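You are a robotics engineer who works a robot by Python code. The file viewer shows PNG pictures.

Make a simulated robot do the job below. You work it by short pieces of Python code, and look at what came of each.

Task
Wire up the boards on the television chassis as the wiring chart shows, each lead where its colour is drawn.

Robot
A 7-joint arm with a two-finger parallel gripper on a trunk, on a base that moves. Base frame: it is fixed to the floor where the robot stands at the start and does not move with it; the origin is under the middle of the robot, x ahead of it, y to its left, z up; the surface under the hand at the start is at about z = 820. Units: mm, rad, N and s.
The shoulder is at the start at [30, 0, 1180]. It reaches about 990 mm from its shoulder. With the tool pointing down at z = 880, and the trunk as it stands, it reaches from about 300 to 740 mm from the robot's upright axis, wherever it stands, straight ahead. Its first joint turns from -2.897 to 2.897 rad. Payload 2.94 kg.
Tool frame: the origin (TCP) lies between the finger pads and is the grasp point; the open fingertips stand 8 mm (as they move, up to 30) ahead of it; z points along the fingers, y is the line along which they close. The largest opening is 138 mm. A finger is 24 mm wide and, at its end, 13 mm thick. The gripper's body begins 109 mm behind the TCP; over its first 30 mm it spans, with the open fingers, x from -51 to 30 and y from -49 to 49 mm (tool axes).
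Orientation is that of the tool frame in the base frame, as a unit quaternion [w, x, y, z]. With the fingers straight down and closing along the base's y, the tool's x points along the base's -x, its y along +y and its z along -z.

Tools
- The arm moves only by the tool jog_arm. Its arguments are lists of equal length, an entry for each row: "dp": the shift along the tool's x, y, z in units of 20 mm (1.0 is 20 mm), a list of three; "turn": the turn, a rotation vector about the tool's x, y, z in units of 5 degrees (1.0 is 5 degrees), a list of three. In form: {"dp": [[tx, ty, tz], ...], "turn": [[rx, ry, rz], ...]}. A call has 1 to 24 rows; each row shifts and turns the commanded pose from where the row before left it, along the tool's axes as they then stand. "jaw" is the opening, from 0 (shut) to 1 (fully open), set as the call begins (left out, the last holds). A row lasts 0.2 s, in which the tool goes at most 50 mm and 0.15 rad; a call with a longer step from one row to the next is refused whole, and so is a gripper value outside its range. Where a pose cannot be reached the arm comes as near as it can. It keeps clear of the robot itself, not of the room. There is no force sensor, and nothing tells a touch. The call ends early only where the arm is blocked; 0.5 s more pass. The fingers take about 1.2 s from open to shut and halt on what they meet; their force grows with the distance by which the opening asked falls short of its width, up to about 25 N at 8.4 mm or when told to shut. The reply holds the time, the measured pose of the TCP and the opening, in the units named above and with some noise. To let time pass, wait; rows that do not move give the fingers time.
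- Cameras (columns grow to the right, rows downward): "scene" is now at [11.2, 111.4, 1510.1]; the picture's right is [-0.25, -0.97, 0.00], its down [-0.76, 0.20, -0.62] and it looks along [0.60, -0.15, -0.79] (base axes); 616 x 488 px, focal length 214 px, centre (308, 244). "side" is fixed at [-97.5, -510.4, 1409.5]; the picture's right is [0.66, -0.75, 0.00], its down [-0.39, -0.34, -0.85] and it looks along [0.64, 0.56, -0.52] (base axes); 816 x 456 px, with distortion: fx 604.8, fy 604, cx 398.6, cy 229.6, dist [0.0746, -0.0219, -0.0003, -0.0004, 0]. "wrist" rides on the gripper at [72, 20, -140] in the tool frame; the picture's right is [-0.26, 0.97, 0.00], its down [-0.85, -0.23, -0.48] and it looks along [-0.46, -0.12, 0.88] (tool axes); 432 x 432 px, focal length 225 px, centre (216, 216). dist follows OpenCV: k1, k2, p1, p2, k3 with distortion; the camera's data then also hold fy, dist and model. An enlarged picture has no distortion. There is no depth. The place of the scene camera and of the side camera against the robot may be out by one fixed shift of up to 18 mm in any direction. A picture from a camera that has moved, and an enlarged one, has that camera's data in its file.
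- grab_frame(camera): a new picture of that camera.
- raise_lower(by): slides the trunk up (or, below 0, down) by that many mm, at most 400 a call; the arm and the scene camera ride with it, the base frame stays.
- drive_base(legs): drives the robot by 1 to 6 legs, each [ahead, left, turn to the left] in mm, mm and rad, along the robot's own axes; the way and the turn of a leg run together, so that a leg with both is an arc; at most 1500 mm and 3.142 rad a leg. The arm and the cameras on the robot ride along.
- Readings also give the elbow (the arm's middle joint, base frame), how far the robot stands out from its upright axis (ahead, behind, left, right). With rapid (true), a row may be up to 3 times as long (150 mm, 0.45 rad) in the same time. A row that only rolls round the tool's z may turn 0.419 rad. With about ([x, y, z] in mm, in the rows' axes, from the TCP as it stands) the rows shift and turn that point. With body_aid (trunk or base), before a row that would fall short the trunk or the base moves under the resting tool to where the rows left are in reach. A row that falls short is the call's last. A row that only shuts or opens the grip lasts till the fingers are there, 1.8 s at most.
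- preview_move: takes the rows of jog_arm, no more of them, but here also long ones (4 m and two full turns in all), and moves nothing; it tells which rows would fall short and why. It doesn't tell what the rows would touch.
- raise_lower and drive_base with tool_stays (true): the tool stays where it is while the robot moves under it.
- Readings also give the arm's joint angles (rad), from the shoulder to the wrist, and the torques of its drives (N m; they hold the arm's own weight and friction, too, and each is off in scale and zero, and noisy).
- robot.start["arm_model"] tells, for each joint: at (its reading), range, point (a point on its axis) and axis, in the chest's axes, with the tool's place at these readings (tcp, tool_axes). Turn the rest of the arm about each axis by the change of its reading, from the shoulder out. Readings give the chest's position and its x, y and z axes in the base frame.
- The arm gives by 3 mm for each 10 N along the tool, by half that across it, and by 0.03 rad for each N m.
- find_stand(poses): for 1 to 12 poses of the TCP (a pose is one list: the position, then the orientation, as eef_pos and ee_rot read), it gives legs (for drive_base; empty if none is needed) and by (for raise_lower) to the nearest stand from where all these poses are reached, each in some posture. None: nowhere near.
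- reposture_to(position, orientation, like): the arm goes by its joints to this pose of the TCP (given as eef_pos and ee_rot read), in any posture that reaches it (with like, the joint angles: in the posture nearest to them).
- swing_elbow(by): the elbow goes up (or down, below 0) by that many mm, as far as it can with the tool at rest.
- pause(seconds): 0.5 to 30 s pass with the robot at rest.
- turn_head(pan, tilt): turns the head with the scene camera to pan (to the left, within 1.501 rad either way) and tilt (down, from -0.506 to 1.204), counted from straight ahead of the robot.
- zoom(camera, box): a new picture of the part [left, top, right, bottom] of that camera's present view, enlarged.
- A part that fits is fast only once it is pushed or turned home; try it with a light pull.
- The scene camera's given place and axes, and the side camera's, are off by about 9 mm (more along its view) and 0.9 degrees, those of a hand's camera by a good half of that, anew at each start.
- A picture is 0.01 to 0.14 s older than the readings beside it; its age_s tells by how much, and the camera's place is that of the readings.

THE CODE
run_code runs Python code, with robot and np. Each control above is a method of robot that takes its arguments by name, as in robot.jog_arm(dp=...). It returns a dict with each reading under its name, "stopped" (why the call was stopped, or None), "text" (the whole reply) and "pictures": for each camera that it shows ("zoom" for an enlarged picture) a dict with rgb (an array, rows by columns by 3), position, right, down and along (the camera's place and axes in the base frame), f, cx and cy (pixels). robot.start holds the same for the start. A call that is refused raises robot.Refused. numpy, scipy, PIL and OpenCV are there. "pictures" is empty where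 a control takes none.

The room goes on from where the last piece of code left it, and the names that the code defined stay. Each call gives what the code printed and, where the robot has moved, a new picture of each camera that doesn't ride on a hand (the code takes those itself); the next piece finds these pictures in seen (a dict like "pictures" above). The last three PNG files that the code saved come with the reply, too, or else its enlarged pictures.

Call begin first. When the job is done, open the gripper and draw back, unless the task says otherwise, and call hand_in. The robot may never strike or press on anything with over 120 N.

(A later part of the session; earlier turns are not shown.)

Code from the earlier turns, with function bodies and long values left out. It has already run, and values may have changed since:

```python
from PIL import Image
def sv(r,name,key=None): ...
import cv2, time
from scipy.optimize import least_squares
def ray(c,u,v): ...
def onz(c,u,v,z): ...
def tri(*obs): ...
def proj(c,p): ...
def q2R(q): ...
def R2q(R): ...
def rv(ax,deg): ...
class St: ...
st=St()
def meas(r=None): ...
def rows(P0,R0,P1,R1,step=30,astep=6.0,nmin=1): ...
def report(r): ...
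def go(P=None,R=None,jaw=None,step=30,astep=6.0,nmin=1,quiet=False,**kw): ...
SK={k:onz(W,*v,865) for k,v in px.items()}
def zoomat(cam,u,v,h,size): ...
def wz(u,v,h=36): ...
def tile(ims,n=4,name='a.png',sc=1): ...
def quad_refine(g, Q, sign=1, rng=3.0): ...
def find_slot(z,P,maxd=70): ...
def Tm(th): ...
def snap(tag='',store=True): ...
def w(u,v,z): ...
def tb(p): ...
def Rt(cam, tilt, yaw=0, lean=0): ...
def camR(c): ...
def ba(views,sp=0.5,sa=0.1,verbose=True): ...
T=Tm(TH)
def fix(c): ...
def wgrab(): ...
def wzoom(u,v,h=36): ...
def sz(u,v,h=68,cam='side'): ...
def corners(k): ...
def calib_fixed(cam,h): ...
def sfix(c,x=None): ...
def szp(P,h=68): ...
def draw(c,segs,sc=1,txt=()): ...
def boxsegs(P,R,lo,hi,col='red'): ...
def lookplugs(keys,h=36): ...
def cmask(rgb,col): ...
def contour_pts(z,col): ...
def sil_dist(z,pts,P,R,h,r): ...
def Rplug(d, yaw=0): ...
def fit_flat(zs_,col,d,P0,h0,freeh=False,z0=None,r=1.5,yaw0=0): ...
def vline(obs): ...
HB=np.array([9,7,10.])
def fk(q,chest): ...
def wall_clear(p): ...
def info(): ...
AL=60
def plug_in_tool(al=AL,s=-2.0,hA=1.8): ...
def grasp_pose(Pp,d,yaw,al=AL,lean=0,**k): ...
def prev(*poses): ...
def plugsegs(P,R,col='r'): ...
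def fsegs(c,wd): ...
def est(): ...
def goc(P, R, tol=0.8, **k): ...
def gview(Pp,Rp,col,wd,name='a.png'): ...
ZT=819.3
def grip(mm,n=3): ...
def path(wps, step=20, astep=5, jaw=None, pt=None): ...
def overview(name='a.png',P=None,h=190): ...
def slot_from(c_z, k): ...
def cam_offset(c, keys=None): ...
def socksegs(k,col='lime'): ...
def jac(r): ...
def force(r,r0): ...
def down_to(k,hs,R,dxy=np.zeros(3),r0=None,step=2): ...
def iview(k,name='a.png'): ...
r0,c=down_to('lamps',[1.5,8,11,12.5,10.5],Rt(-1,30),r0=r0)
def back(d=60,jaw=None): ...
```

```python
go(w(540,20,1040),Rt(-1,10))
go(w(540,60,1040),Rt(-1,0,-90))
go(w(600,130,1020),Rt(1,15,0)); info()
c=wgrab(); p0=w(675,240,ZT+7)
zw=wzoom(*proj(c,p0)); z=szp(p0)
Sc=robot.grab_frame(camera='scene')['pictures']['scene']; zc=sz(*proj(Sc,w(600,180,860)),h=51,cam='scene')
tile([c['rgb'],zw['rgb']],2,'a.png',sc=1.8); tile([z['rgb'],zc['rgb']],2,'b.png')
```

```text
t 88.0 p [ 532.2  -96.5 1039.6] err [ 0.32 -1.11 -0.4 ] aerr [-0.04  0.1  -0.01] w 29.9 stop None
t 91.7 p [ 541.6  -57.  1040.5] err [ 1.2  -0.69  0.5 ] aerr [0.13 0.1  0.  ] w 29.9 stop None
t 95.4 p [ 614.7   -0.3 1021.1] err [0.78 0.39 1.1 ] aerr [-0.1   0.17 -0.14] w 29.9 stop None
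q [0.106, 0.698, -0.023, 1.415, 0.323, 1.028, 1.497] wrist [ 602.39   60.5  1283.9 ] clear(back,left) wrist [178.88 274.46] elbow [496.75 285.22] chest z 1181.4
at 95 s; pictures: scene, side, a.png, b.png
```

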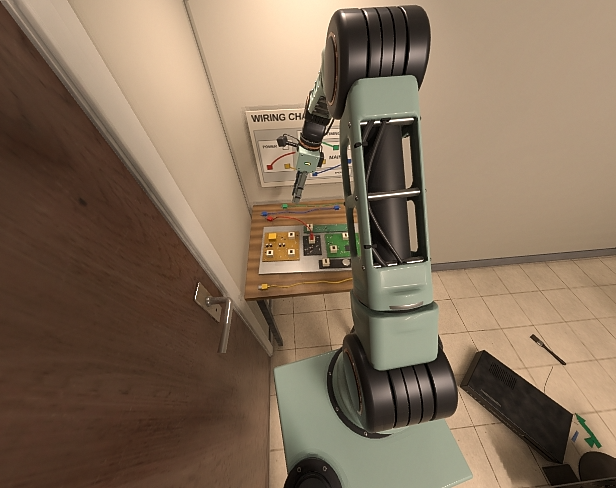

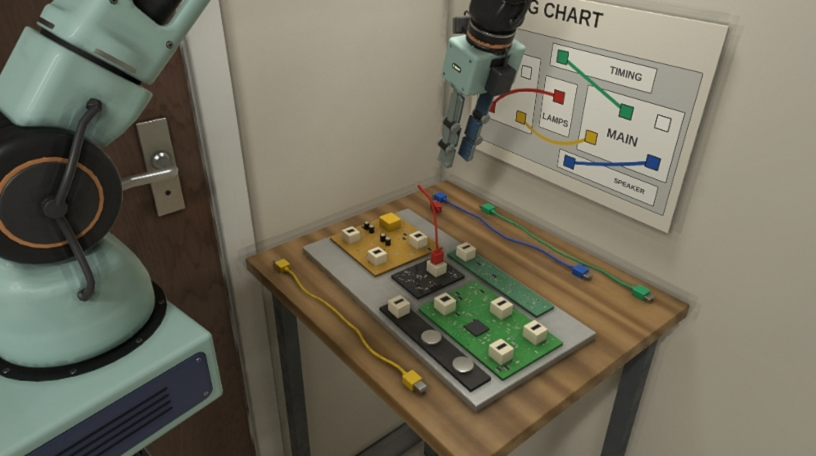

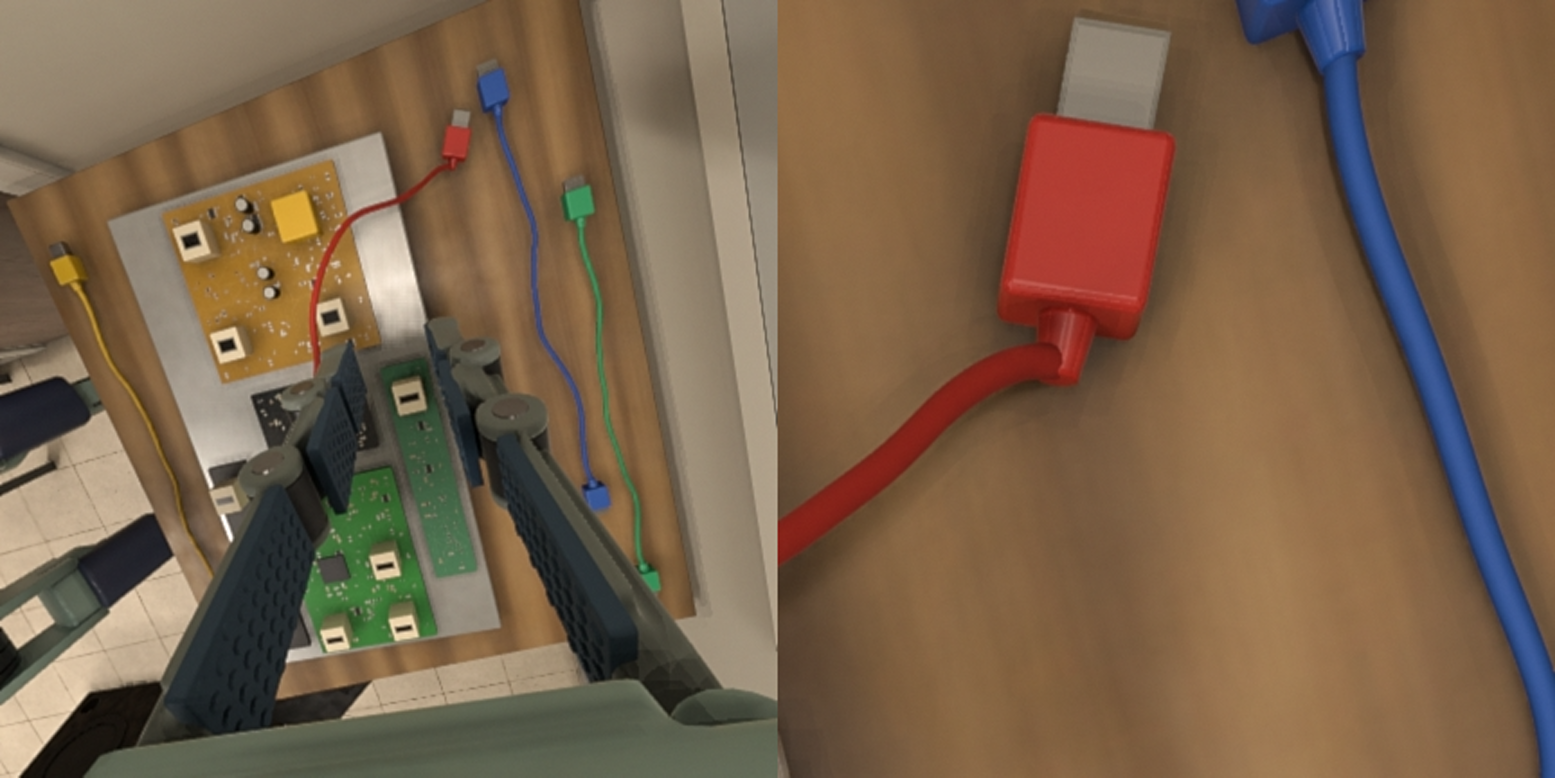

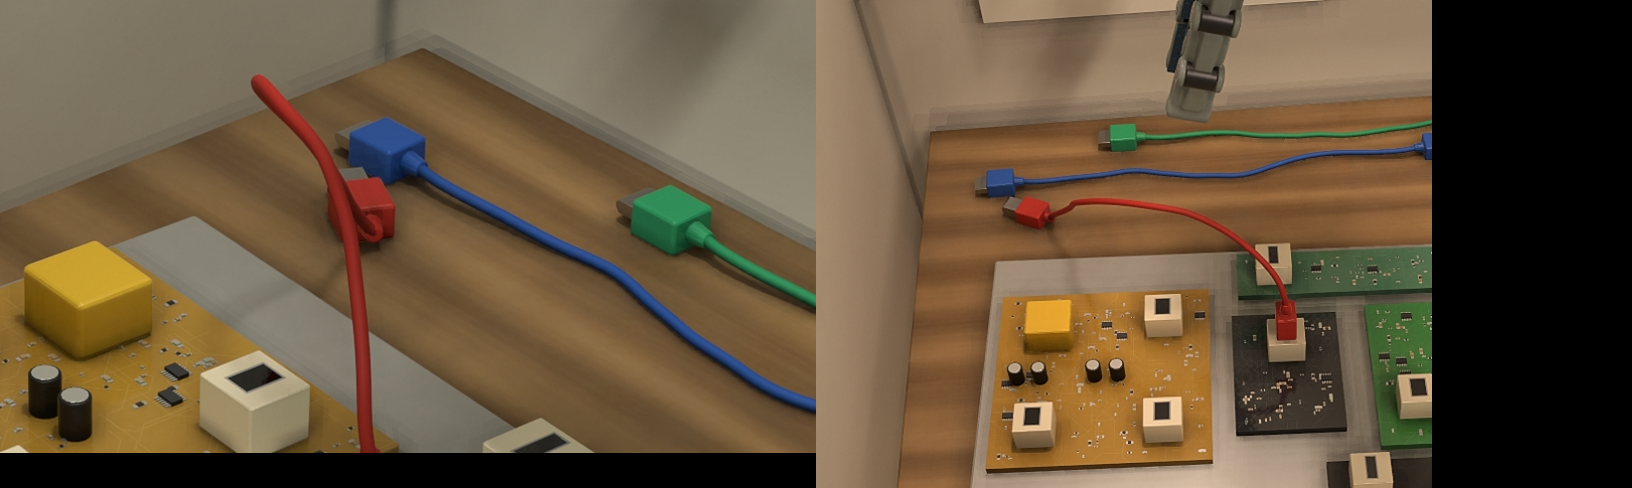

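```python
def calib_scene():
    C=robot.grab_frame(camera='scene')['pictures']['scene']; O=[];X=[]
    zc=sz(*proj(C,w(500,70,860)),h=60,cam='scene'); 
    m=(zc['rgb'].max(2)<75).astype(np.uint8); n,lab,stt,cen=cv2.connectedComponentsWithStats(m)
    for k,P in SK.items():
        pp=proj(zc,P+[0,0,10]); best=None
        for i in range(1,n):
            if 70<stt[i,4]<260 and stt[i,2]<20 and stt[i,3]<24 and np.linalg.norm(cen[i]-pp)<20:
                if best is None or np.linalg.norm(cen[i]-pp)<np.linalg.norm(cen[best]-pp): best=i
        if best is not None: O.append(cen[best]+.5);X.append(P); print(k,end=' ')
    O=np.array(O);X=np.array(X)
    s=least_squares(lambda x:np.r_[(proj(sfix(zc,x),X)-O).ravel()/0.4,x[:3]/9,x[3:]/0.9],np.zeros(6),loss='soft_l1'); print(s.x,s.fun*0.4); return s.x
xc_=calib_scene()
def scz(P,h=51):
    C=sfix(robot.grab_frame(camera='scene')['pictures']['scene'],xc_); C0_=robot.grab_frame(camera='scene')['pictures']['scene']
    u,v=proj(C,P); return sfix(sz(u,v,h=h,cam='scene'),xc_)
p0=onz(zw,(1087-778)/1.8,225/1.8,ZT+10); p0[2]=ZT+7
x=fit_flat([zw,z],'r',1,p0,HB,False,yaw0=-20)
x=fit_flat([zw,z],'r',1,x[:3],HB,False,yaw0=x[3],z0=ZT+7); xr=x
from scipy.ndimage import distance_transform_edt
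def carve(cams,col,lo,hi,res=2.0,tol=1.0):
    g=np.stack(np.meshgrid(*[np.arange(a,b,res) for a,b in zip(lo,hi)],indexing='ij'),-1).reshape(-1,3); Pw=g@T.T
    for cm in cams:
        D=distance_transform_edt(~cmask(cm['rgb'],col)); q=proj(cm,Pw); dep=(Pw-cm['position'])@cm['along']
        ins=(q[:,0]>=0)&(q[:,0]<D.shape[1])&(q[:,1]>=0)&(q[:,1]<D.shape[0])&(dep>10)
        ok=np.zeros(len(Pw),bool); ok[ins]=D[q[ins,1].astype(int),q[ins,0].astype(int)]*dep[ins]/cm['f']<tol
        Pw=Pw[ok]
    return Pw@T
cab=carve([c,szp(w(600,180,880),120),scz(w(600,180,880))],'r',[500,60,818],[700,270,990],2,1.5)
for v0 in range(70,260,10):
    m=cab[(cab[:,1]>=v0)&(cab[:,1]<v0+10)]
    if len(m): print(v0,len(m),m.min(0),m.max(0))
Image.fromarray(draw(zw,plugsegs(x[:3],Rplug(1,x[3])),1.5)).save('a.png')
```

```text
spk mainLL mainUL timing powL powR powU [ 6.33 -1.13 -8.18 -0.1  -0.36  0.52] [ 0.02 -0.03  0.06  0.08 -0.01 -0.02  0.03  0.03  0.27 -0.09 -0.16  0.04 -0.21 -0.01  0.28 -0.05 -0.36 -0.04 -0.16  0.23]
fit [669.39 259.86 826.51] yaw -23.5 h [ 9.  7. 10.] mad 0.1 [217, 74]
fit [669.43 259.92 826.3 ] yaw -23.5 h [ 9.  7. 10.] mad 0.1 [217, 76]
130 3 [552. 138. 934.] [552. 138. 938.]
140 42 [550. 140. 934.] [556. 148. 944.]
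150 43 [552. 150. 936.] [558. 158. 946.]
160 51 [554. 160. 936.] [560. 168. 946.]
170 54 [558. 170. 934.] [566. 178. 944.]
180 47 [562. 180. 930.] [570. 188. 942.]
190 43 [568. 190. 924.] [578. 198. 936.]
200 51 [576. 200. 916.] [588. 208. 928.]
210 91 [584. 210. 894.] [614. 218. 922.]
220 106 [604. 220. 864.] [634. 228. 898.]
230 83 [628. 230. 846.] [648. 238. 870.]
240 344 [642. 240. 820.] [674. 248. 856.]
250 617 [656. 250. 818.] [680. 258. 848.]
at 95 s; pictures: a.png
```

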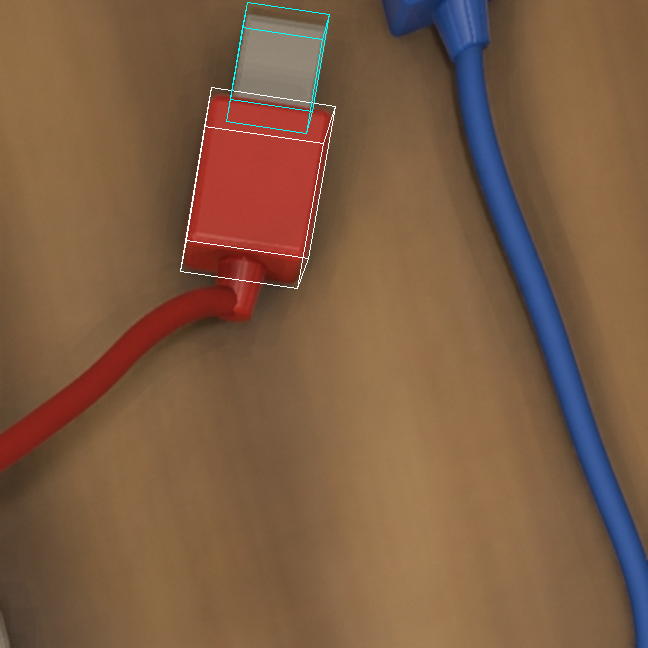

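```python
def track(col,d,x,side=True):
    c=wgrab(); zw=wzoom(*proj(c,x[:3])); 
    x=fit_flat([zw],col,d,x[:3],HB,False,yaw0=x[3],z0=ZT+7)
    z=szp(x[:3]); return x,c,zw,z
def tview(x,c,zw,z,d,col,name):
    tile([c['rgb'],draw(zw,plugsegs(x[:3],Rplug(d,x[3]),col)),z['rgb'][10:442,192:624]],3,name,sc=1.3)
Pg,Rg=grasp_pose(xr[:3],1,-21)
go(w(640,200,1000),Rt(1,45,-15),jaw=32/138); info()
c=goc(Pg+[0,0,70],Rg); info()
c=goc(Pg+[0,0,35],Rg,step=8)
x,c,zw,z=track('r',1,xr); tview(x,c,zw,z,1,'r','a.png')
Pg,Rg=grasp_pose(x[:3],1,x[3]+2)
c=goc(Pg+[0,0,18],Rg,step=5)
x,c,zw,z=track('r',1,x); tview(x,c,zw,z,1,'r','b.png')
```

```text
t 97.0 p [669.3  59.5 998.5] err [ 1.4  0.3 -1.5] aerr [ 0.22  0.34 -0.36] w 32.0 stop None
q [0.38, 0.822, 0.267, 1.515, 0.843, 0.789, 1.236] wrist [ 592.59   14.61 1193.24] clear(back,left) wrist [191.25 319.87] elbow [472.86 352.27] chest z 1181.4
at [662.42 240.29 916.2 ] err [0.64 0.31 0.64] off [ 0.19 -0.25 -0.7 ] aerr [-0.06  0.11 -0.21] w 32.0 stop None
q [0.543, 1.143, 0.525, 1.511, 1.154, 0.595, 0.78] wrist [ 578.55   21.62 1053.16] clear(back,left) wrist [204.9  312.16] elbow [432.64 409.44] chest z 1181.4
at [661.48 240.51 880.87] err [-0.3   0.53  0.31] off [ 0.04  0.02 -0.55] aerr [ 0.04  0.23 -0.13] w 32.0 stop None
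fit [669.01 259.42 826.3 ] yaw -23.9 h [ 8.66  7.   10.  ] mad 0.06 [279]
at [662.11 239.69 863.41] err [ 1.07  0.1  -0.15] off [ 0.57  0.07 -0.62] aerr [ 0.01  0.13 -0.25] w 32.0 stop None
fit [669.24 255.94 826.3 ] yaw -24.1 h [ 8.75  7.   12.26] mad 0.06 [349]
at 101 s; pictures: scene, side, a.png, b.png
```

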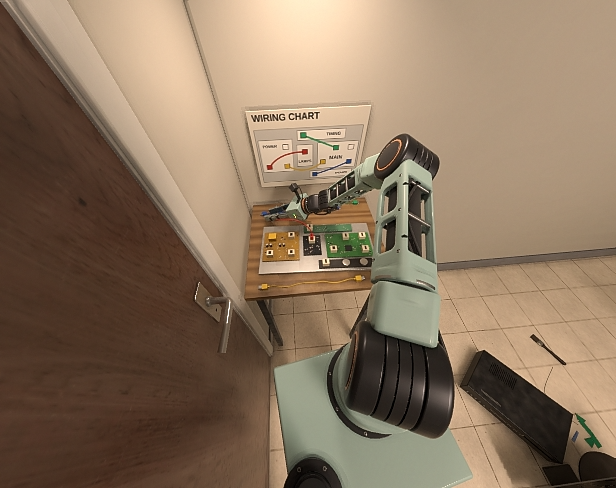

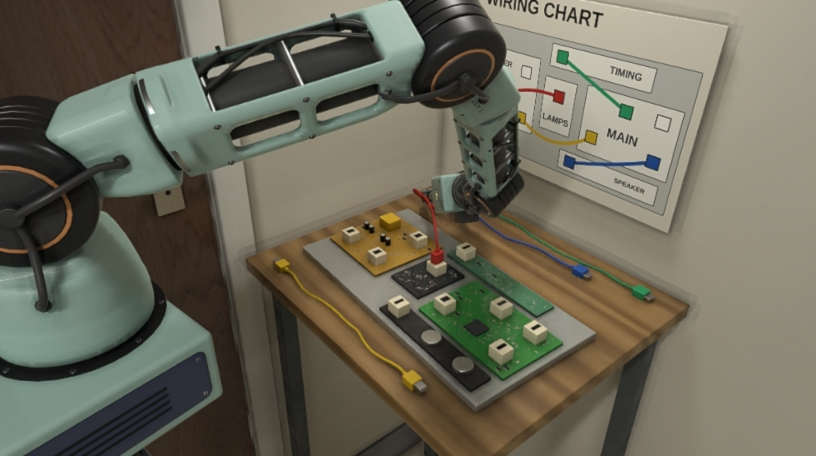

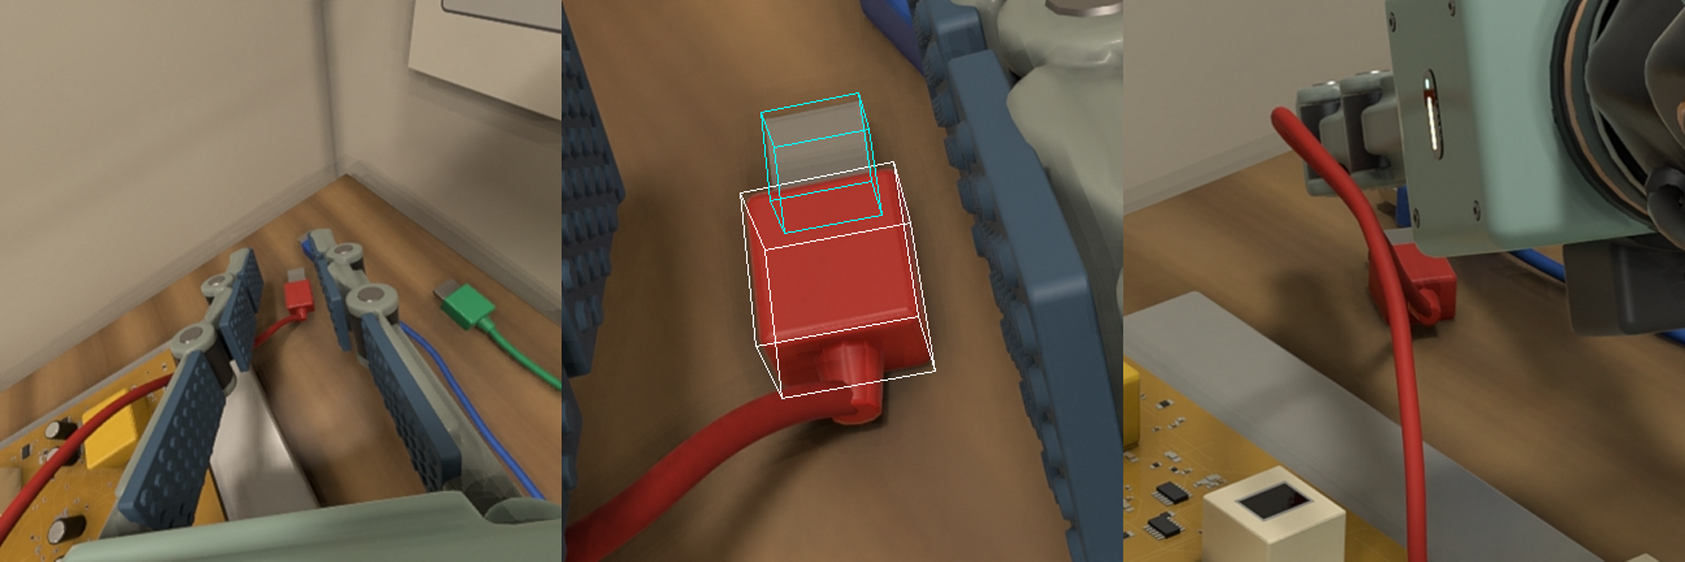

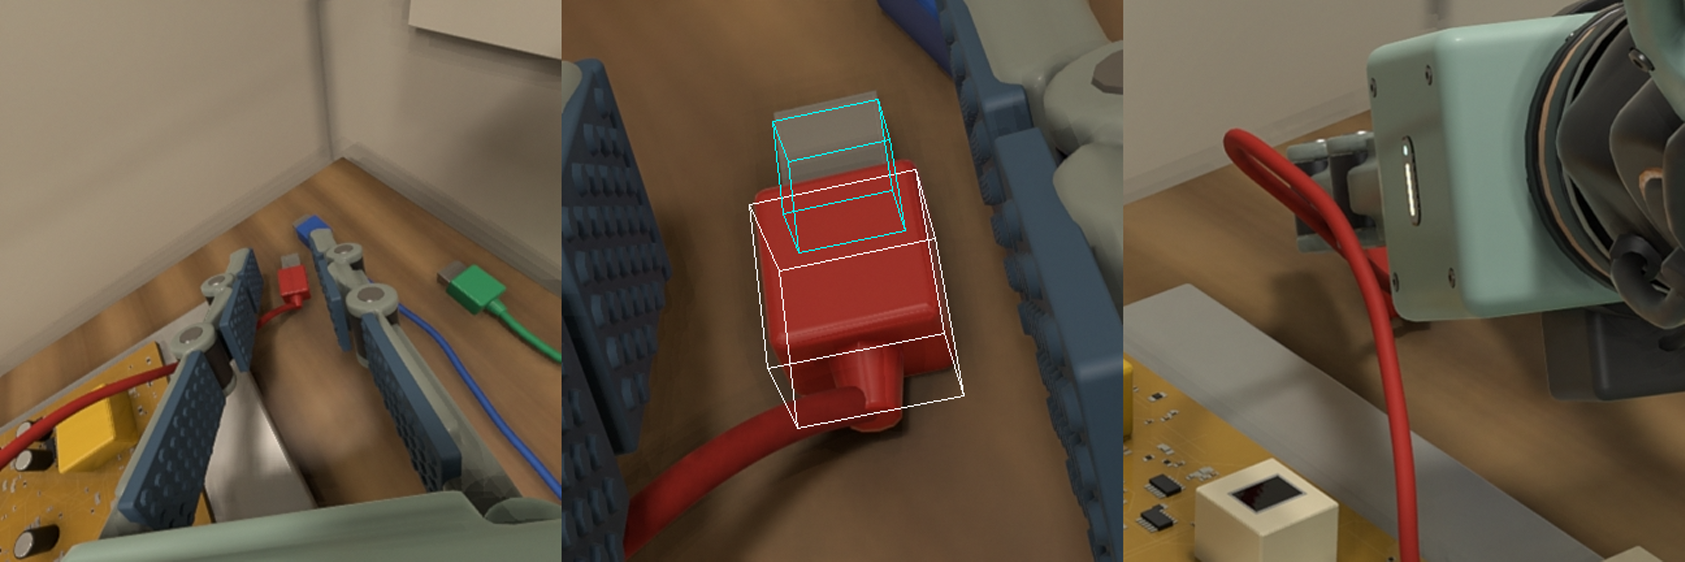

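```python
def fit_pose(zs_,col,f,x0,prior=None,gates=((5,1.5),(2.5,.7),(1.2,.3),(.7,.2)),r=1.5):
    x=np.array(x0,float); C=[contour_pts(z,col) for z in zs_]
    for gate,fs in gates:
        P,R=f(x); Pts=[]
        for z,c in zip(zs_,C):
            m=np.abs(sil_dist(z,c,P,R,HB,r))<gate; s=z['f']/((P-z['position'])@z['along'])
            for t in (13,15,17,19): m&=np.linalg.norm(c-proj(z,P-R[:,2]*t),axis=1)>4.2*s
            Pts.append(c[m][::2])
        def res(y):
            P,R=f(y); e=np.concatenate([sil_dist(z,c,P,R,HB,r) for z,c in zip(zs_,Pts) if len(c)])
            e=np.sign(e)*np.sqrt(np.log1p((e/fs)**2))
            return e if prior is None else np.r_[e,(y-x0)/prior]
        s=least_squares(res,x); x=s.x
    P,R=f(x); mad=[round(float(np.median(np.abs(sil_dist(z,c,P,R,HB,r)))),2) for z,c in zip(zs_,Pts) if len(c)]
    return x,mad,[len(p) for p in Pts]
def flatfit(zs_,col,d,x):
    y,mad,n=fit_pose(zs_,col,lambda y:(np.r_[y[:2],ZT+7],Rplug(d,y[2])),[x[0],x[1],x[3]])
    x=np.r_[y[:2],ZT+7,y[2]]; print('plug',tb(x[:3]),'yaw',round(y[2],1),mad,n); return x
def track(col,d,x):
    c=wgrab(); zw=wzoom(*proj(c,x[:3])); x=flatfit([zw],col,d,x); z=szp(x[:3]); return x,c,zw,z
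x,c,zw,z=track('r',1,xr[:4])
Pg,Rg=grasp_pose(x[:3],1,x[3]+1)
c=goc(Pg+[0,0,8],Rg,step=4)
x,c,zw,z=track('r',1,x); tview(x,c,zw,z,1,'r','a.png')
Pg,Rg=grasp_pose(x[:3],1,x[3]+1)
c=goc(Pg+[0,0,0.3],Rg,step=3); print(st.last['joint torques'])
x,c,zw,z=track('r',1,x); tview(x,c,zw,z,1,'r','b.png')
print('in tool',c['Rt'].T@(x[:3]-c['Pt']),'wanted',plug_in_tool()[0])
```

```text
plug [670.4  257.92 826.3 ] yaw -23.9 [0.05] [220]
at [662.56 237.97 853.73] err [ 0.48 -0.27  0.17] off [ 0.81 -0.07 -0.54] aerr [ 0.07  0.25 -0.25] w 32.0 stop None
plug [670.79 257.91 826.3 ] yaw -24.2 [0.06] [237]
at [662.66 238.42 846.43] err [0.28 0.15 0.58] off [ 0.95  0.01 -0.25] aerr [0.01 0.24 0.03] w 32.0 stop None
[0.33, -20.33, 6.44, -4.2, 0.55, 1.25, -0.06]
plug [672.44 259.08 826.3 ] yaw -20.2 [0.05] [318]
in tool [-5.8   0.76 30.02] wanted [-6.    0.   28.13]
at 103 s; pictures: scene, side, a.png, b.png
```

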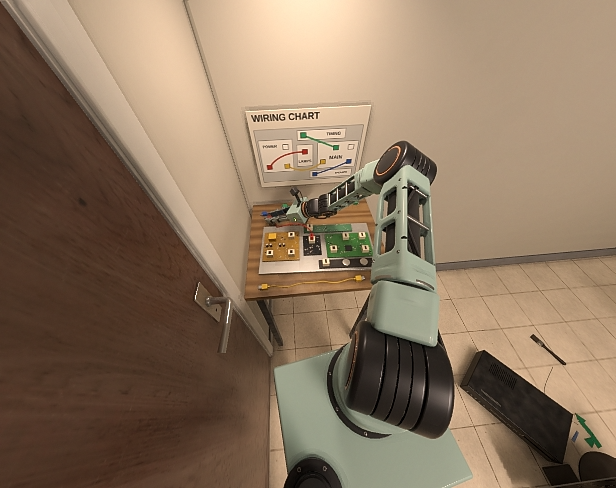

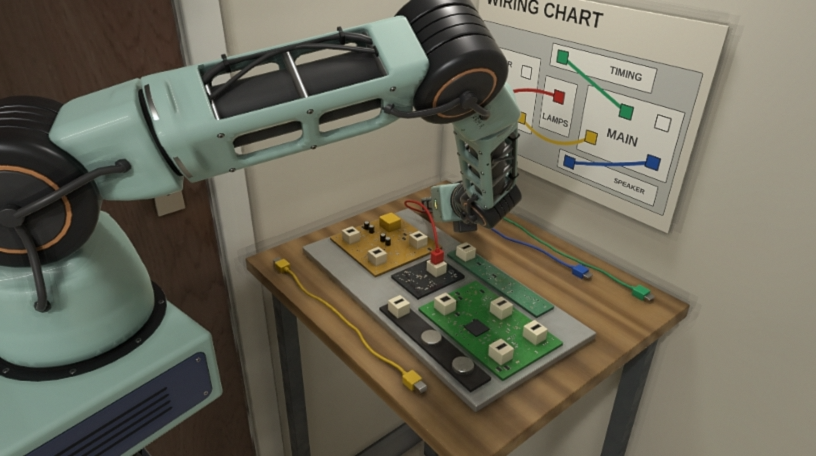

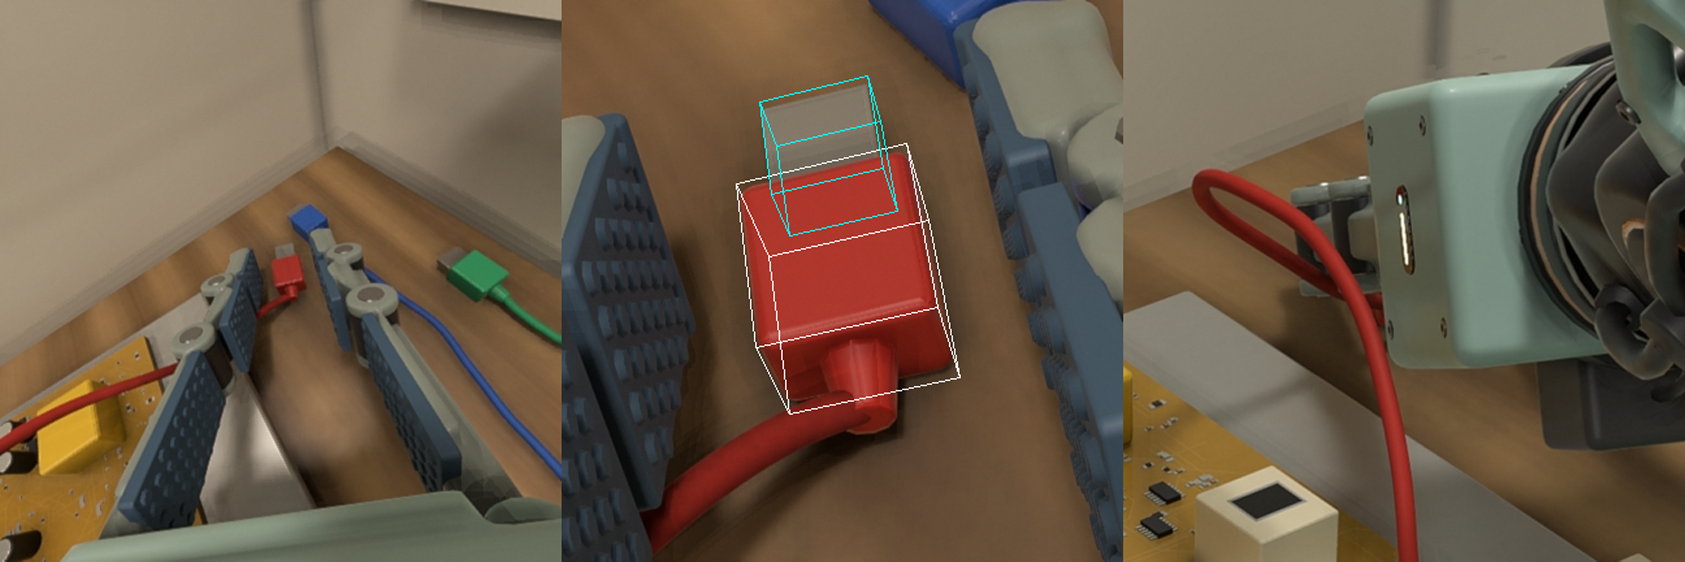

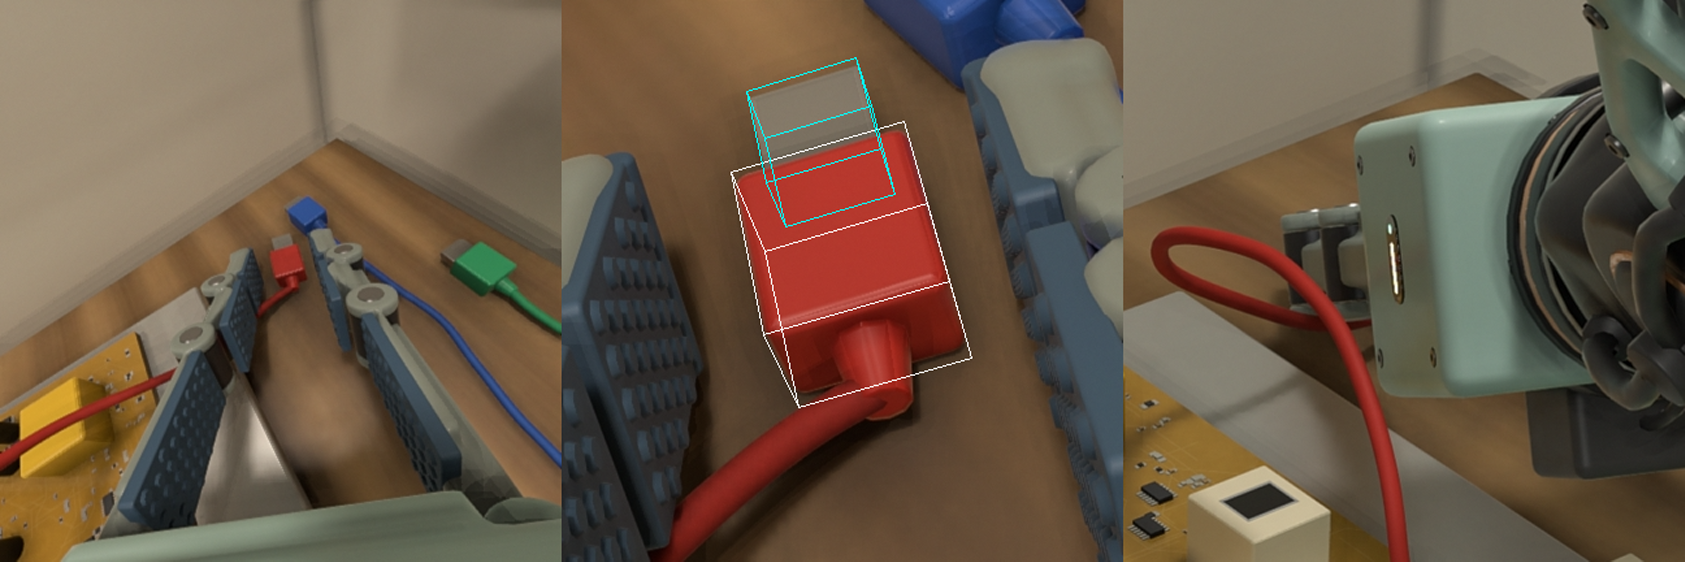

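```python
Pg,Rg=grasp_pose(x[:3],1,-21.5)
c=goc(Pg,Rg,step=3)
x,c,zw,z=track('r',1,x); print('in tool',c['Rt'].T@(x[:3]-c['Pt']))
grip(17.5); grip(0)
st.cp,st.Rp=plug_in_tool()
c=path([(x[:3]+[0,0,20],Rg)],step=6)
def inhand(col,side=False,al=AL):
    c=wgrab(); cp0,Rp0=plug_in_tool(al); zw=wzoom(*proj(c,c['Pt']+c['Rt']@cp0))
    def f(y): return zw['Pt']+zw['Rt']@(cp0+y[:3]), zw['Rt']@rv([0,1,0],y[3])@Rp0
    y,mad,n=fit_pose([zw],col,f,np.zeros(4),prior=np.array([1,0.3,1,2]))
    print('in hand shift',y,mad,n); P,R=f(y)
    return cp0+y[:3],rv([0,1,0],y[3])@Rp0,zw,P,R
cp,Rp,zw,P,R=inhand('r')
tile([draw(zw,[],1.8),draw(zw,plugsegs(P,R,'r'),1.8)],2)
```

```text
at [663.9  239.15 846.1 ] err [-0.71 -0.06  0.54] off [ 0.59 -0.02  0.02] aerr [ 0.09  0.27 -0.05] w 32.0 stop None
plug [672.12 260.91 826.3 ] yaw -17.5 [0.05] [344]
in tool [-4.97  0.82 29.78]
width 19.1 None
width 18.4 None
pt [671.48 261.93 846.23] dev [-0.59  1.   -0.07] aerr [ 0.07  0.19 -0.04] w 18.4 tq [0.13, -20.16, 6.54, -4.97, 0.64, 1.31, -0.04]
in hand shift [ 0.99 -0.74  6.4   4.23] [0.13] [267]
at 107 s; pictures: scene, side, a.png
```

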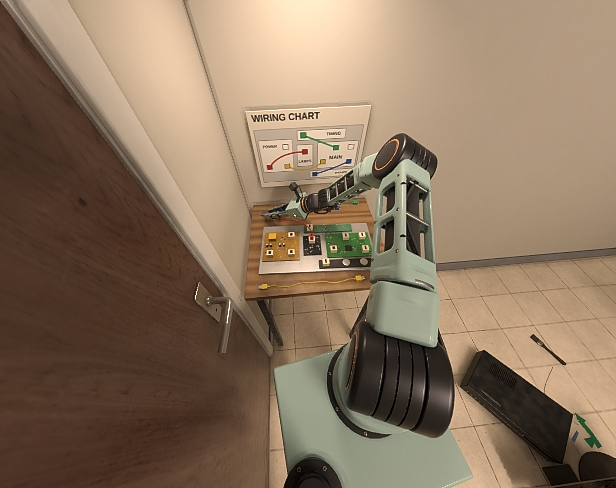

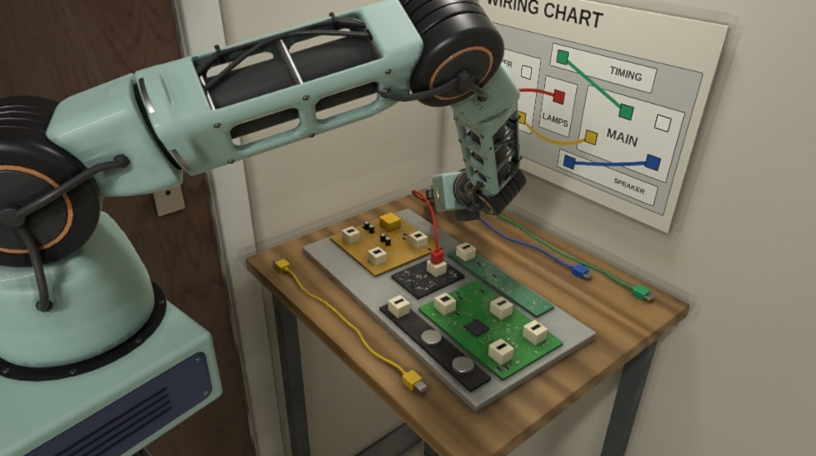

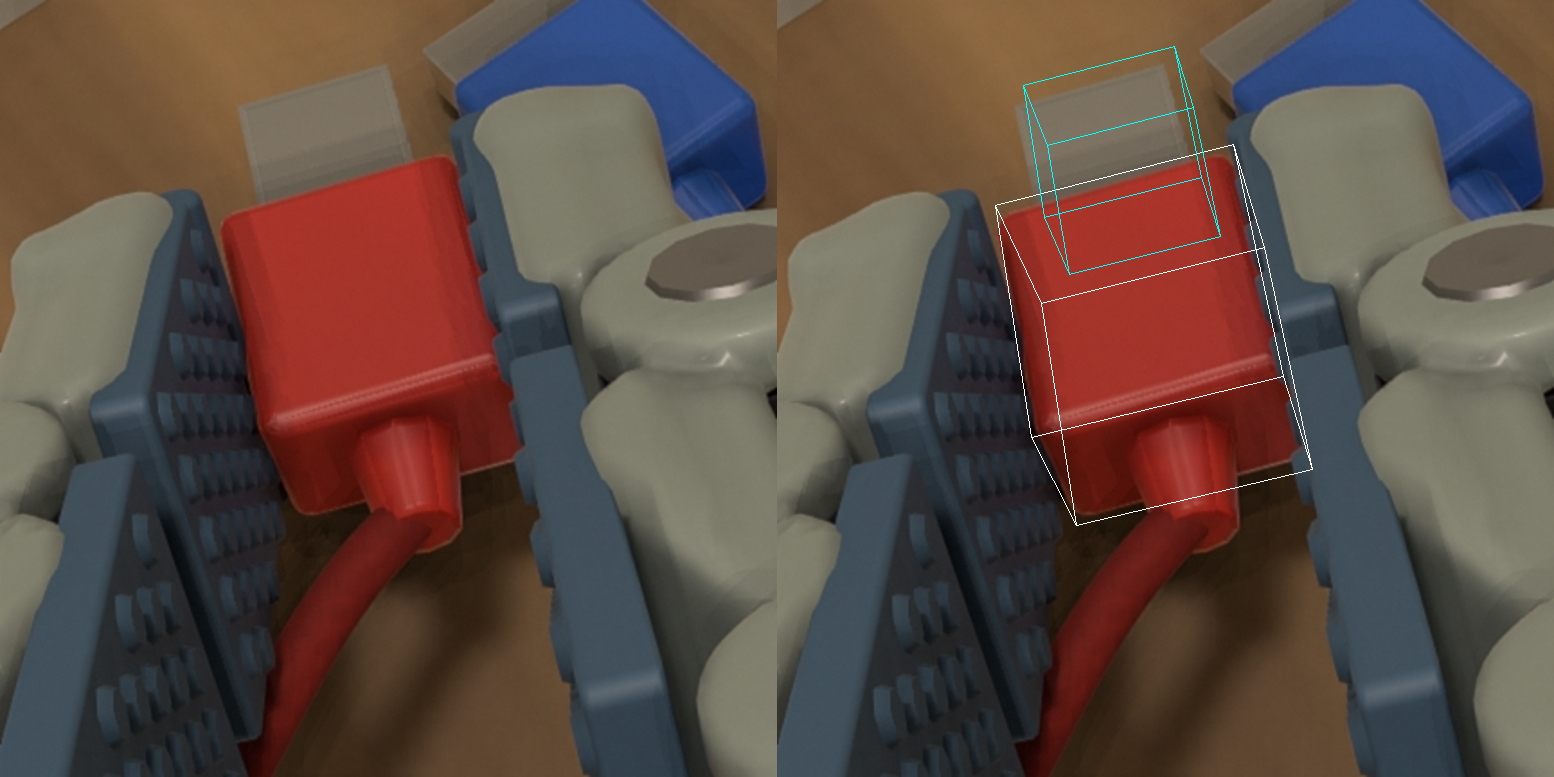

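```python
a_=np.radians(AL); td=np.array([np.cos(a_),0,np.sin(a_)])
st.cp=plug_in_tool()[0]+5*td
R1=Rt(1,30); Rh=R1@rv([0,0,1],-90); print(tb(Rh[:,0]), np.abs(R1@rv([0,0,1],-180)-Rt(-1,30)).max())
path([(w(650,250,900),Rt(1,50,-15)),(w(580,235,975),R1)]); info(); 
def ov2(name,P=None,h=190):
    P=w(540,120,900) if P is None else P
    z=szp(P,h); zc=scz(P,70); c=wgrab(); tile([z['rgb'][:,150:766],zc['rgb'],c['rgb']],3,name)
ov2('a.png')
path([(w(515,230,985),Rh)]); info(); ov2('b.png')
path([(w(464,235,950),Rt(-1,30))]); info(); ov2('c.png')
```

```text
[-1. -0.  0.] 3.3306690738754696e-16
pt [580.57 235.59 976.17] dev [0.71 0.45 1.11] aerr [ 0.26  0.44 -0.42] w 18.4 tq [0.24, -19.48, 1.77, -7.88, 0.9, 0.36, -0.05]
q [0.145, 0.717, 0.105, 1.522, 0.586, 0.916, 1.358] wrist [ 582.71   85.18 1241.61] clear(back,left) wrist [197.18 248.81] elbow [491.62 291.07] chest z 1181.4
pt [514.18 231.14 985.11] dev [-0.76  1.17  0.13] aerr [-0.02  0.26 -0.23] w 18.4 tq [0.12, -15.79, 3.43, -6.78, 0.74, 0.16, 0.03]
q [0.468, 0.6, 0.524, 1.806, 0.342, 0.735, -0.066] wrist [ 512.83   79.2  1249.59] clear(back,left) wrist [267.4 251.3] elbow [532.02 351.52] chest z 1179.4
pt [465.17 236.03 951.07] dev [1.19 1.04 1.07] aerr [-0.01  0.26 -0.3 ] w 18.4 tq [0.15, -14.2, 5.86, -5.22, 0.43, -0.23, 0.01]
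q [0.763, 0.733, 0.913, 1.991, -0.086, 0.541, -1.309] wrist [ 466.13   81.16 1213.67] clear(back,left) wrist [313.99 247.  ] elbow [527.57 421.97] chest z 1179.5
at 118 s; pictures: scene, side, a.png, b.png, c.png
```

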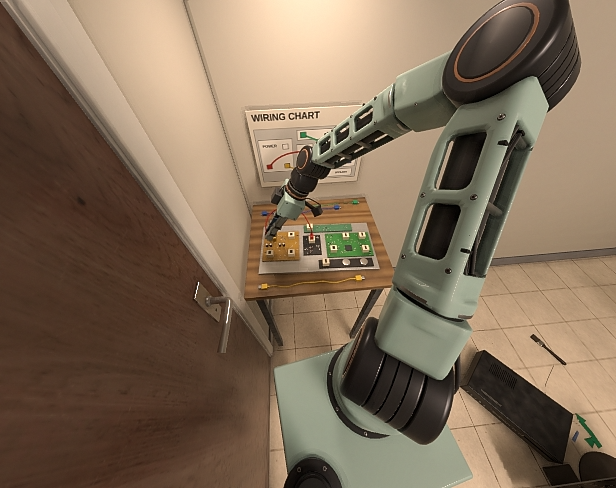

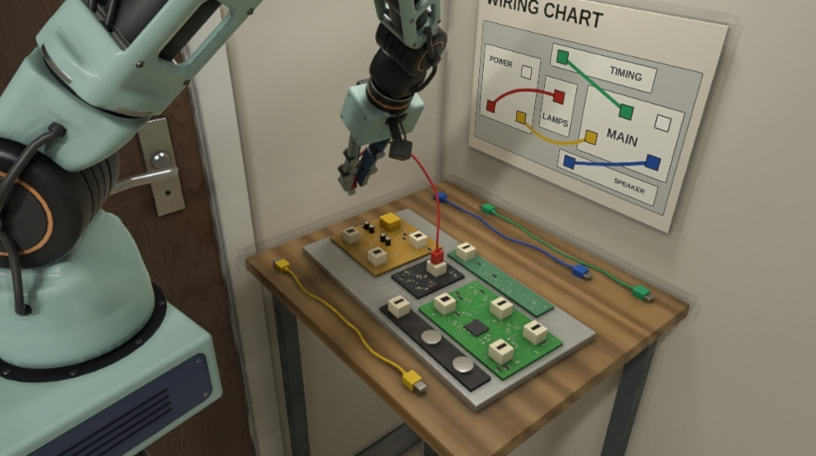

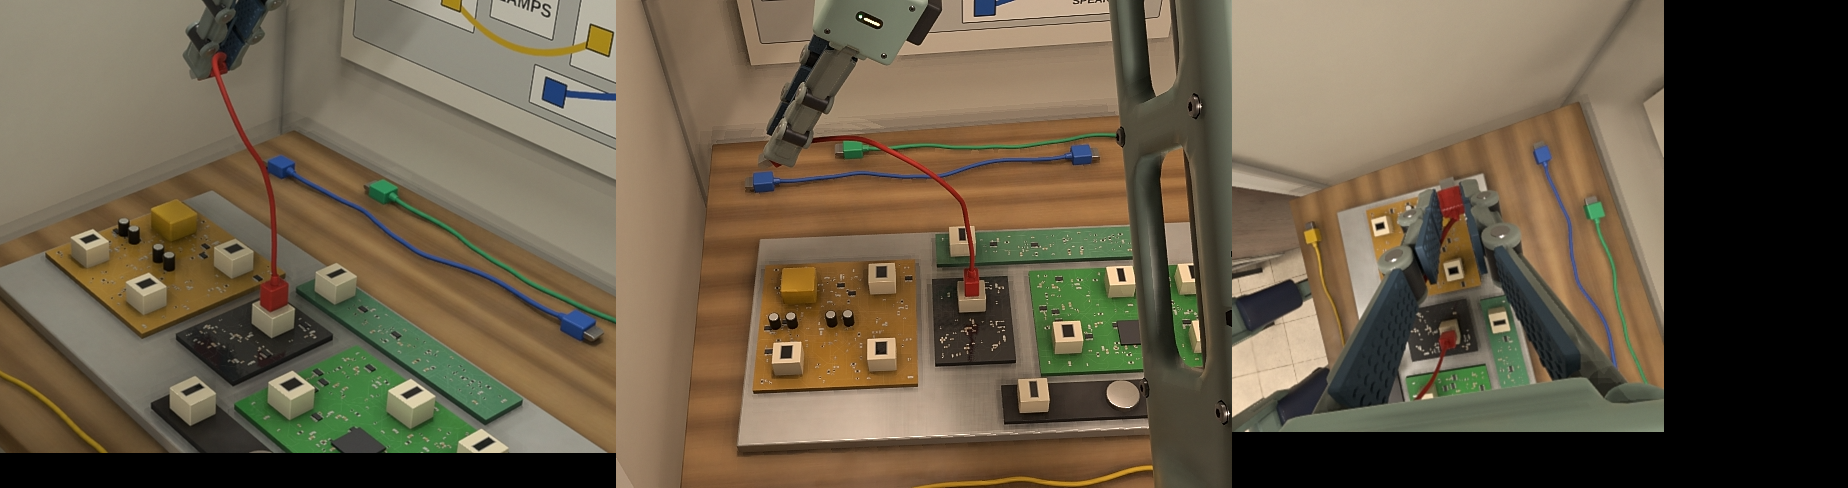

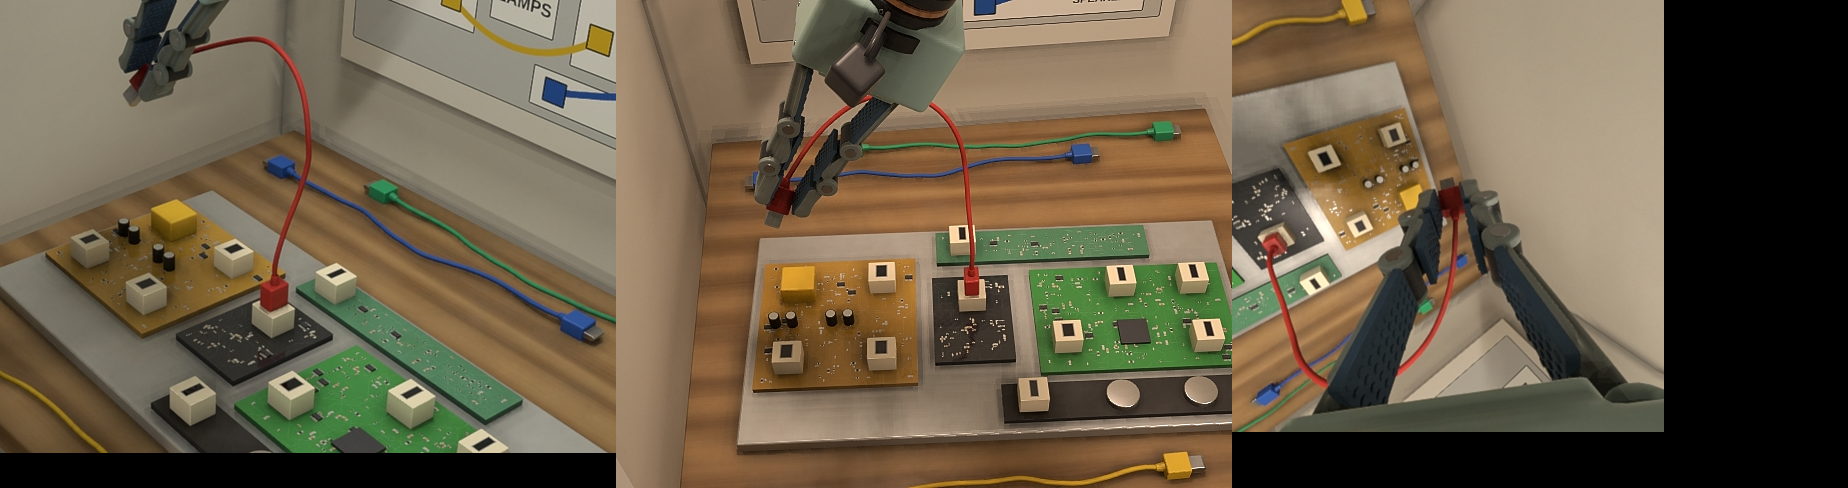

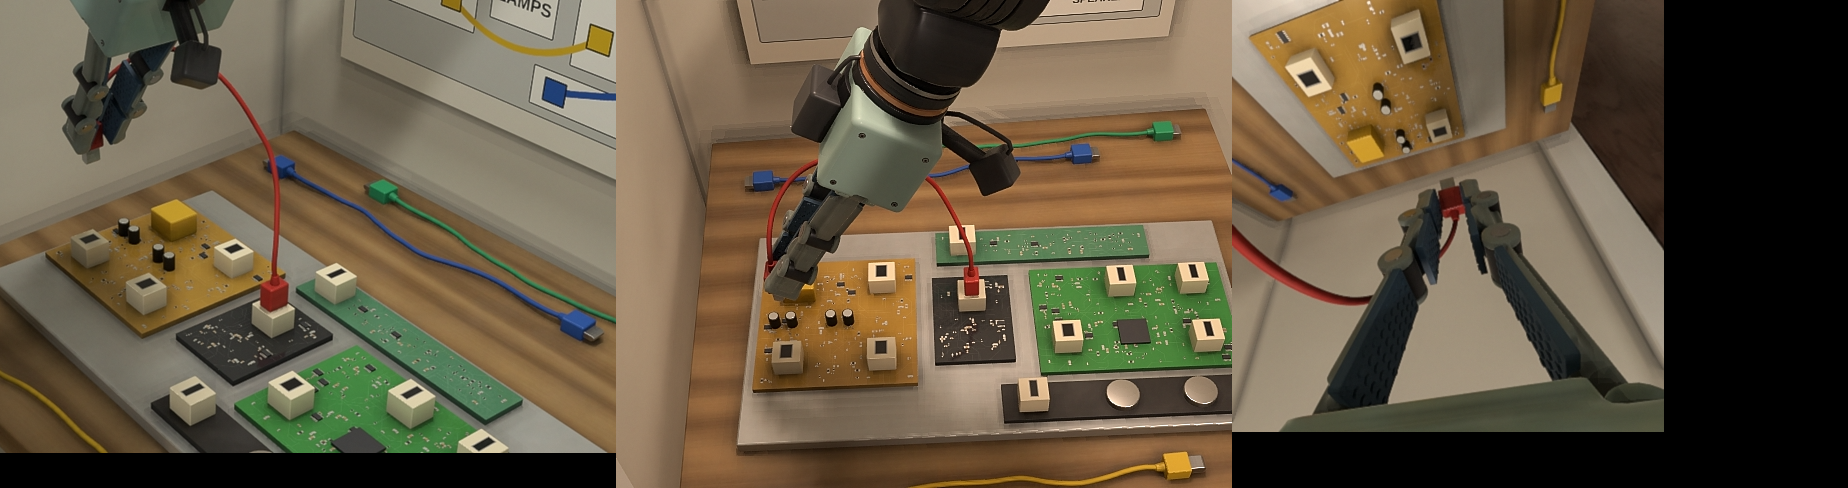

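```python
def hover_meas(k,col,name=True):
    c=wgrab(); st.mod=lambda z:z
    c2,xx=cam_offset(c); Pt,Rt_=c2['Pt'],c2['Rt']; Pp=Pt+Rt_@st.cp
    zw=st.mod(wzoom(*proj(c2,Pp+[0,0,-12]))); z=szp(Pp+[0,0,-12]); zc=scz(Pp)
    cp0,Rp0=st.cp.copy(),st.Rp.copy()
    def f(y): return Pt+Rt_@(cp0+y[:3]), Rt_@rv([0,1,0],y[3])@Rp0
    y,mad,n=fit_pose([zw],col,f,np.zeros(4),prior=np.array([.2,0.2,.2,.4]),gates=((2,.7),(1.2,.3),(.7,.2)))
    print('wrist fit',y,mad,n)
    st.hv=(zw,z,zc,Pt,Rt_); print('plug-socket',tb(Pp-SK[k]),'axis',tb(Rt_@st.Rp[:,2])*57.3,'wide',tb(Rt_@st.Rp[:,0])*57.3)
    hv_show(k,col)
def crop(c,P,half,out=520,segs=()):
    sc=out/(2*half); u,v=proj(c,P); d=dict(c)
    M=np.array([[sc,0,-(u-half)*sc+(sc-1)/2],[0,sc,-(v-half)*sc+(sc-1)/2]])
    d['rgb']=cv2.warpAffine(c['rgb'],M,(out,out),flags=cv2.INTER_CUBIC); d['f']=c['f']*sc; d['cx']=(c['cx']-(u-half))*sc; d['cy']=(c['cy']-(v-half))*sc
    return d
def hv_show(k,col,name='a.png'):
    zw,z,zc,Pt,Rt_=st.hv; Pp=Pt+Rt_@st.cp; sg=plugsegs(Pp,Rt_@st.Rp,col)+socksegs(k); M=Pp+[0,0,-12]
    cs=[crop(zw,M,190,560),crop(z,M,115,560),crop(zc,M,52,560)]
    st.cs=cs; tile([a['rgb'] for a in cs]+[draw(a,sg) for a in cs],3,name)
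st.off=(st.off+st.lastoff)/2
c=path([(SK['powL']+[0,0,45],Rt(-1,30)),(SK['powL']+[0,0,31],Rt(-1,30))],step=12)
hover_meas('powL','r')
```

```text
pt [463.59 242.48 887.92] dev [-0.49  1.15  0.5 ] aerr [ 0.08  0.15 -0.28] w 18.4 tq [-0.54, -15.3, 5.81, -3.99, 0.33, -0.23, 0.05]
sockets ['powR', 'powU'] shift [-0.14 -0.04 -0.95] [-0.   -0.   -0.09] res 1.1
wrist fit [-0.67 -0.27 -0.08  0.16] [0.1] [210]
plug-socket [-0.73  0.7  30.84] axis [ -0.15   0.08 -57.3 ] wide [-57.3    0.37   0.15]
at 120 s; pictures: scene, side, a.png
```

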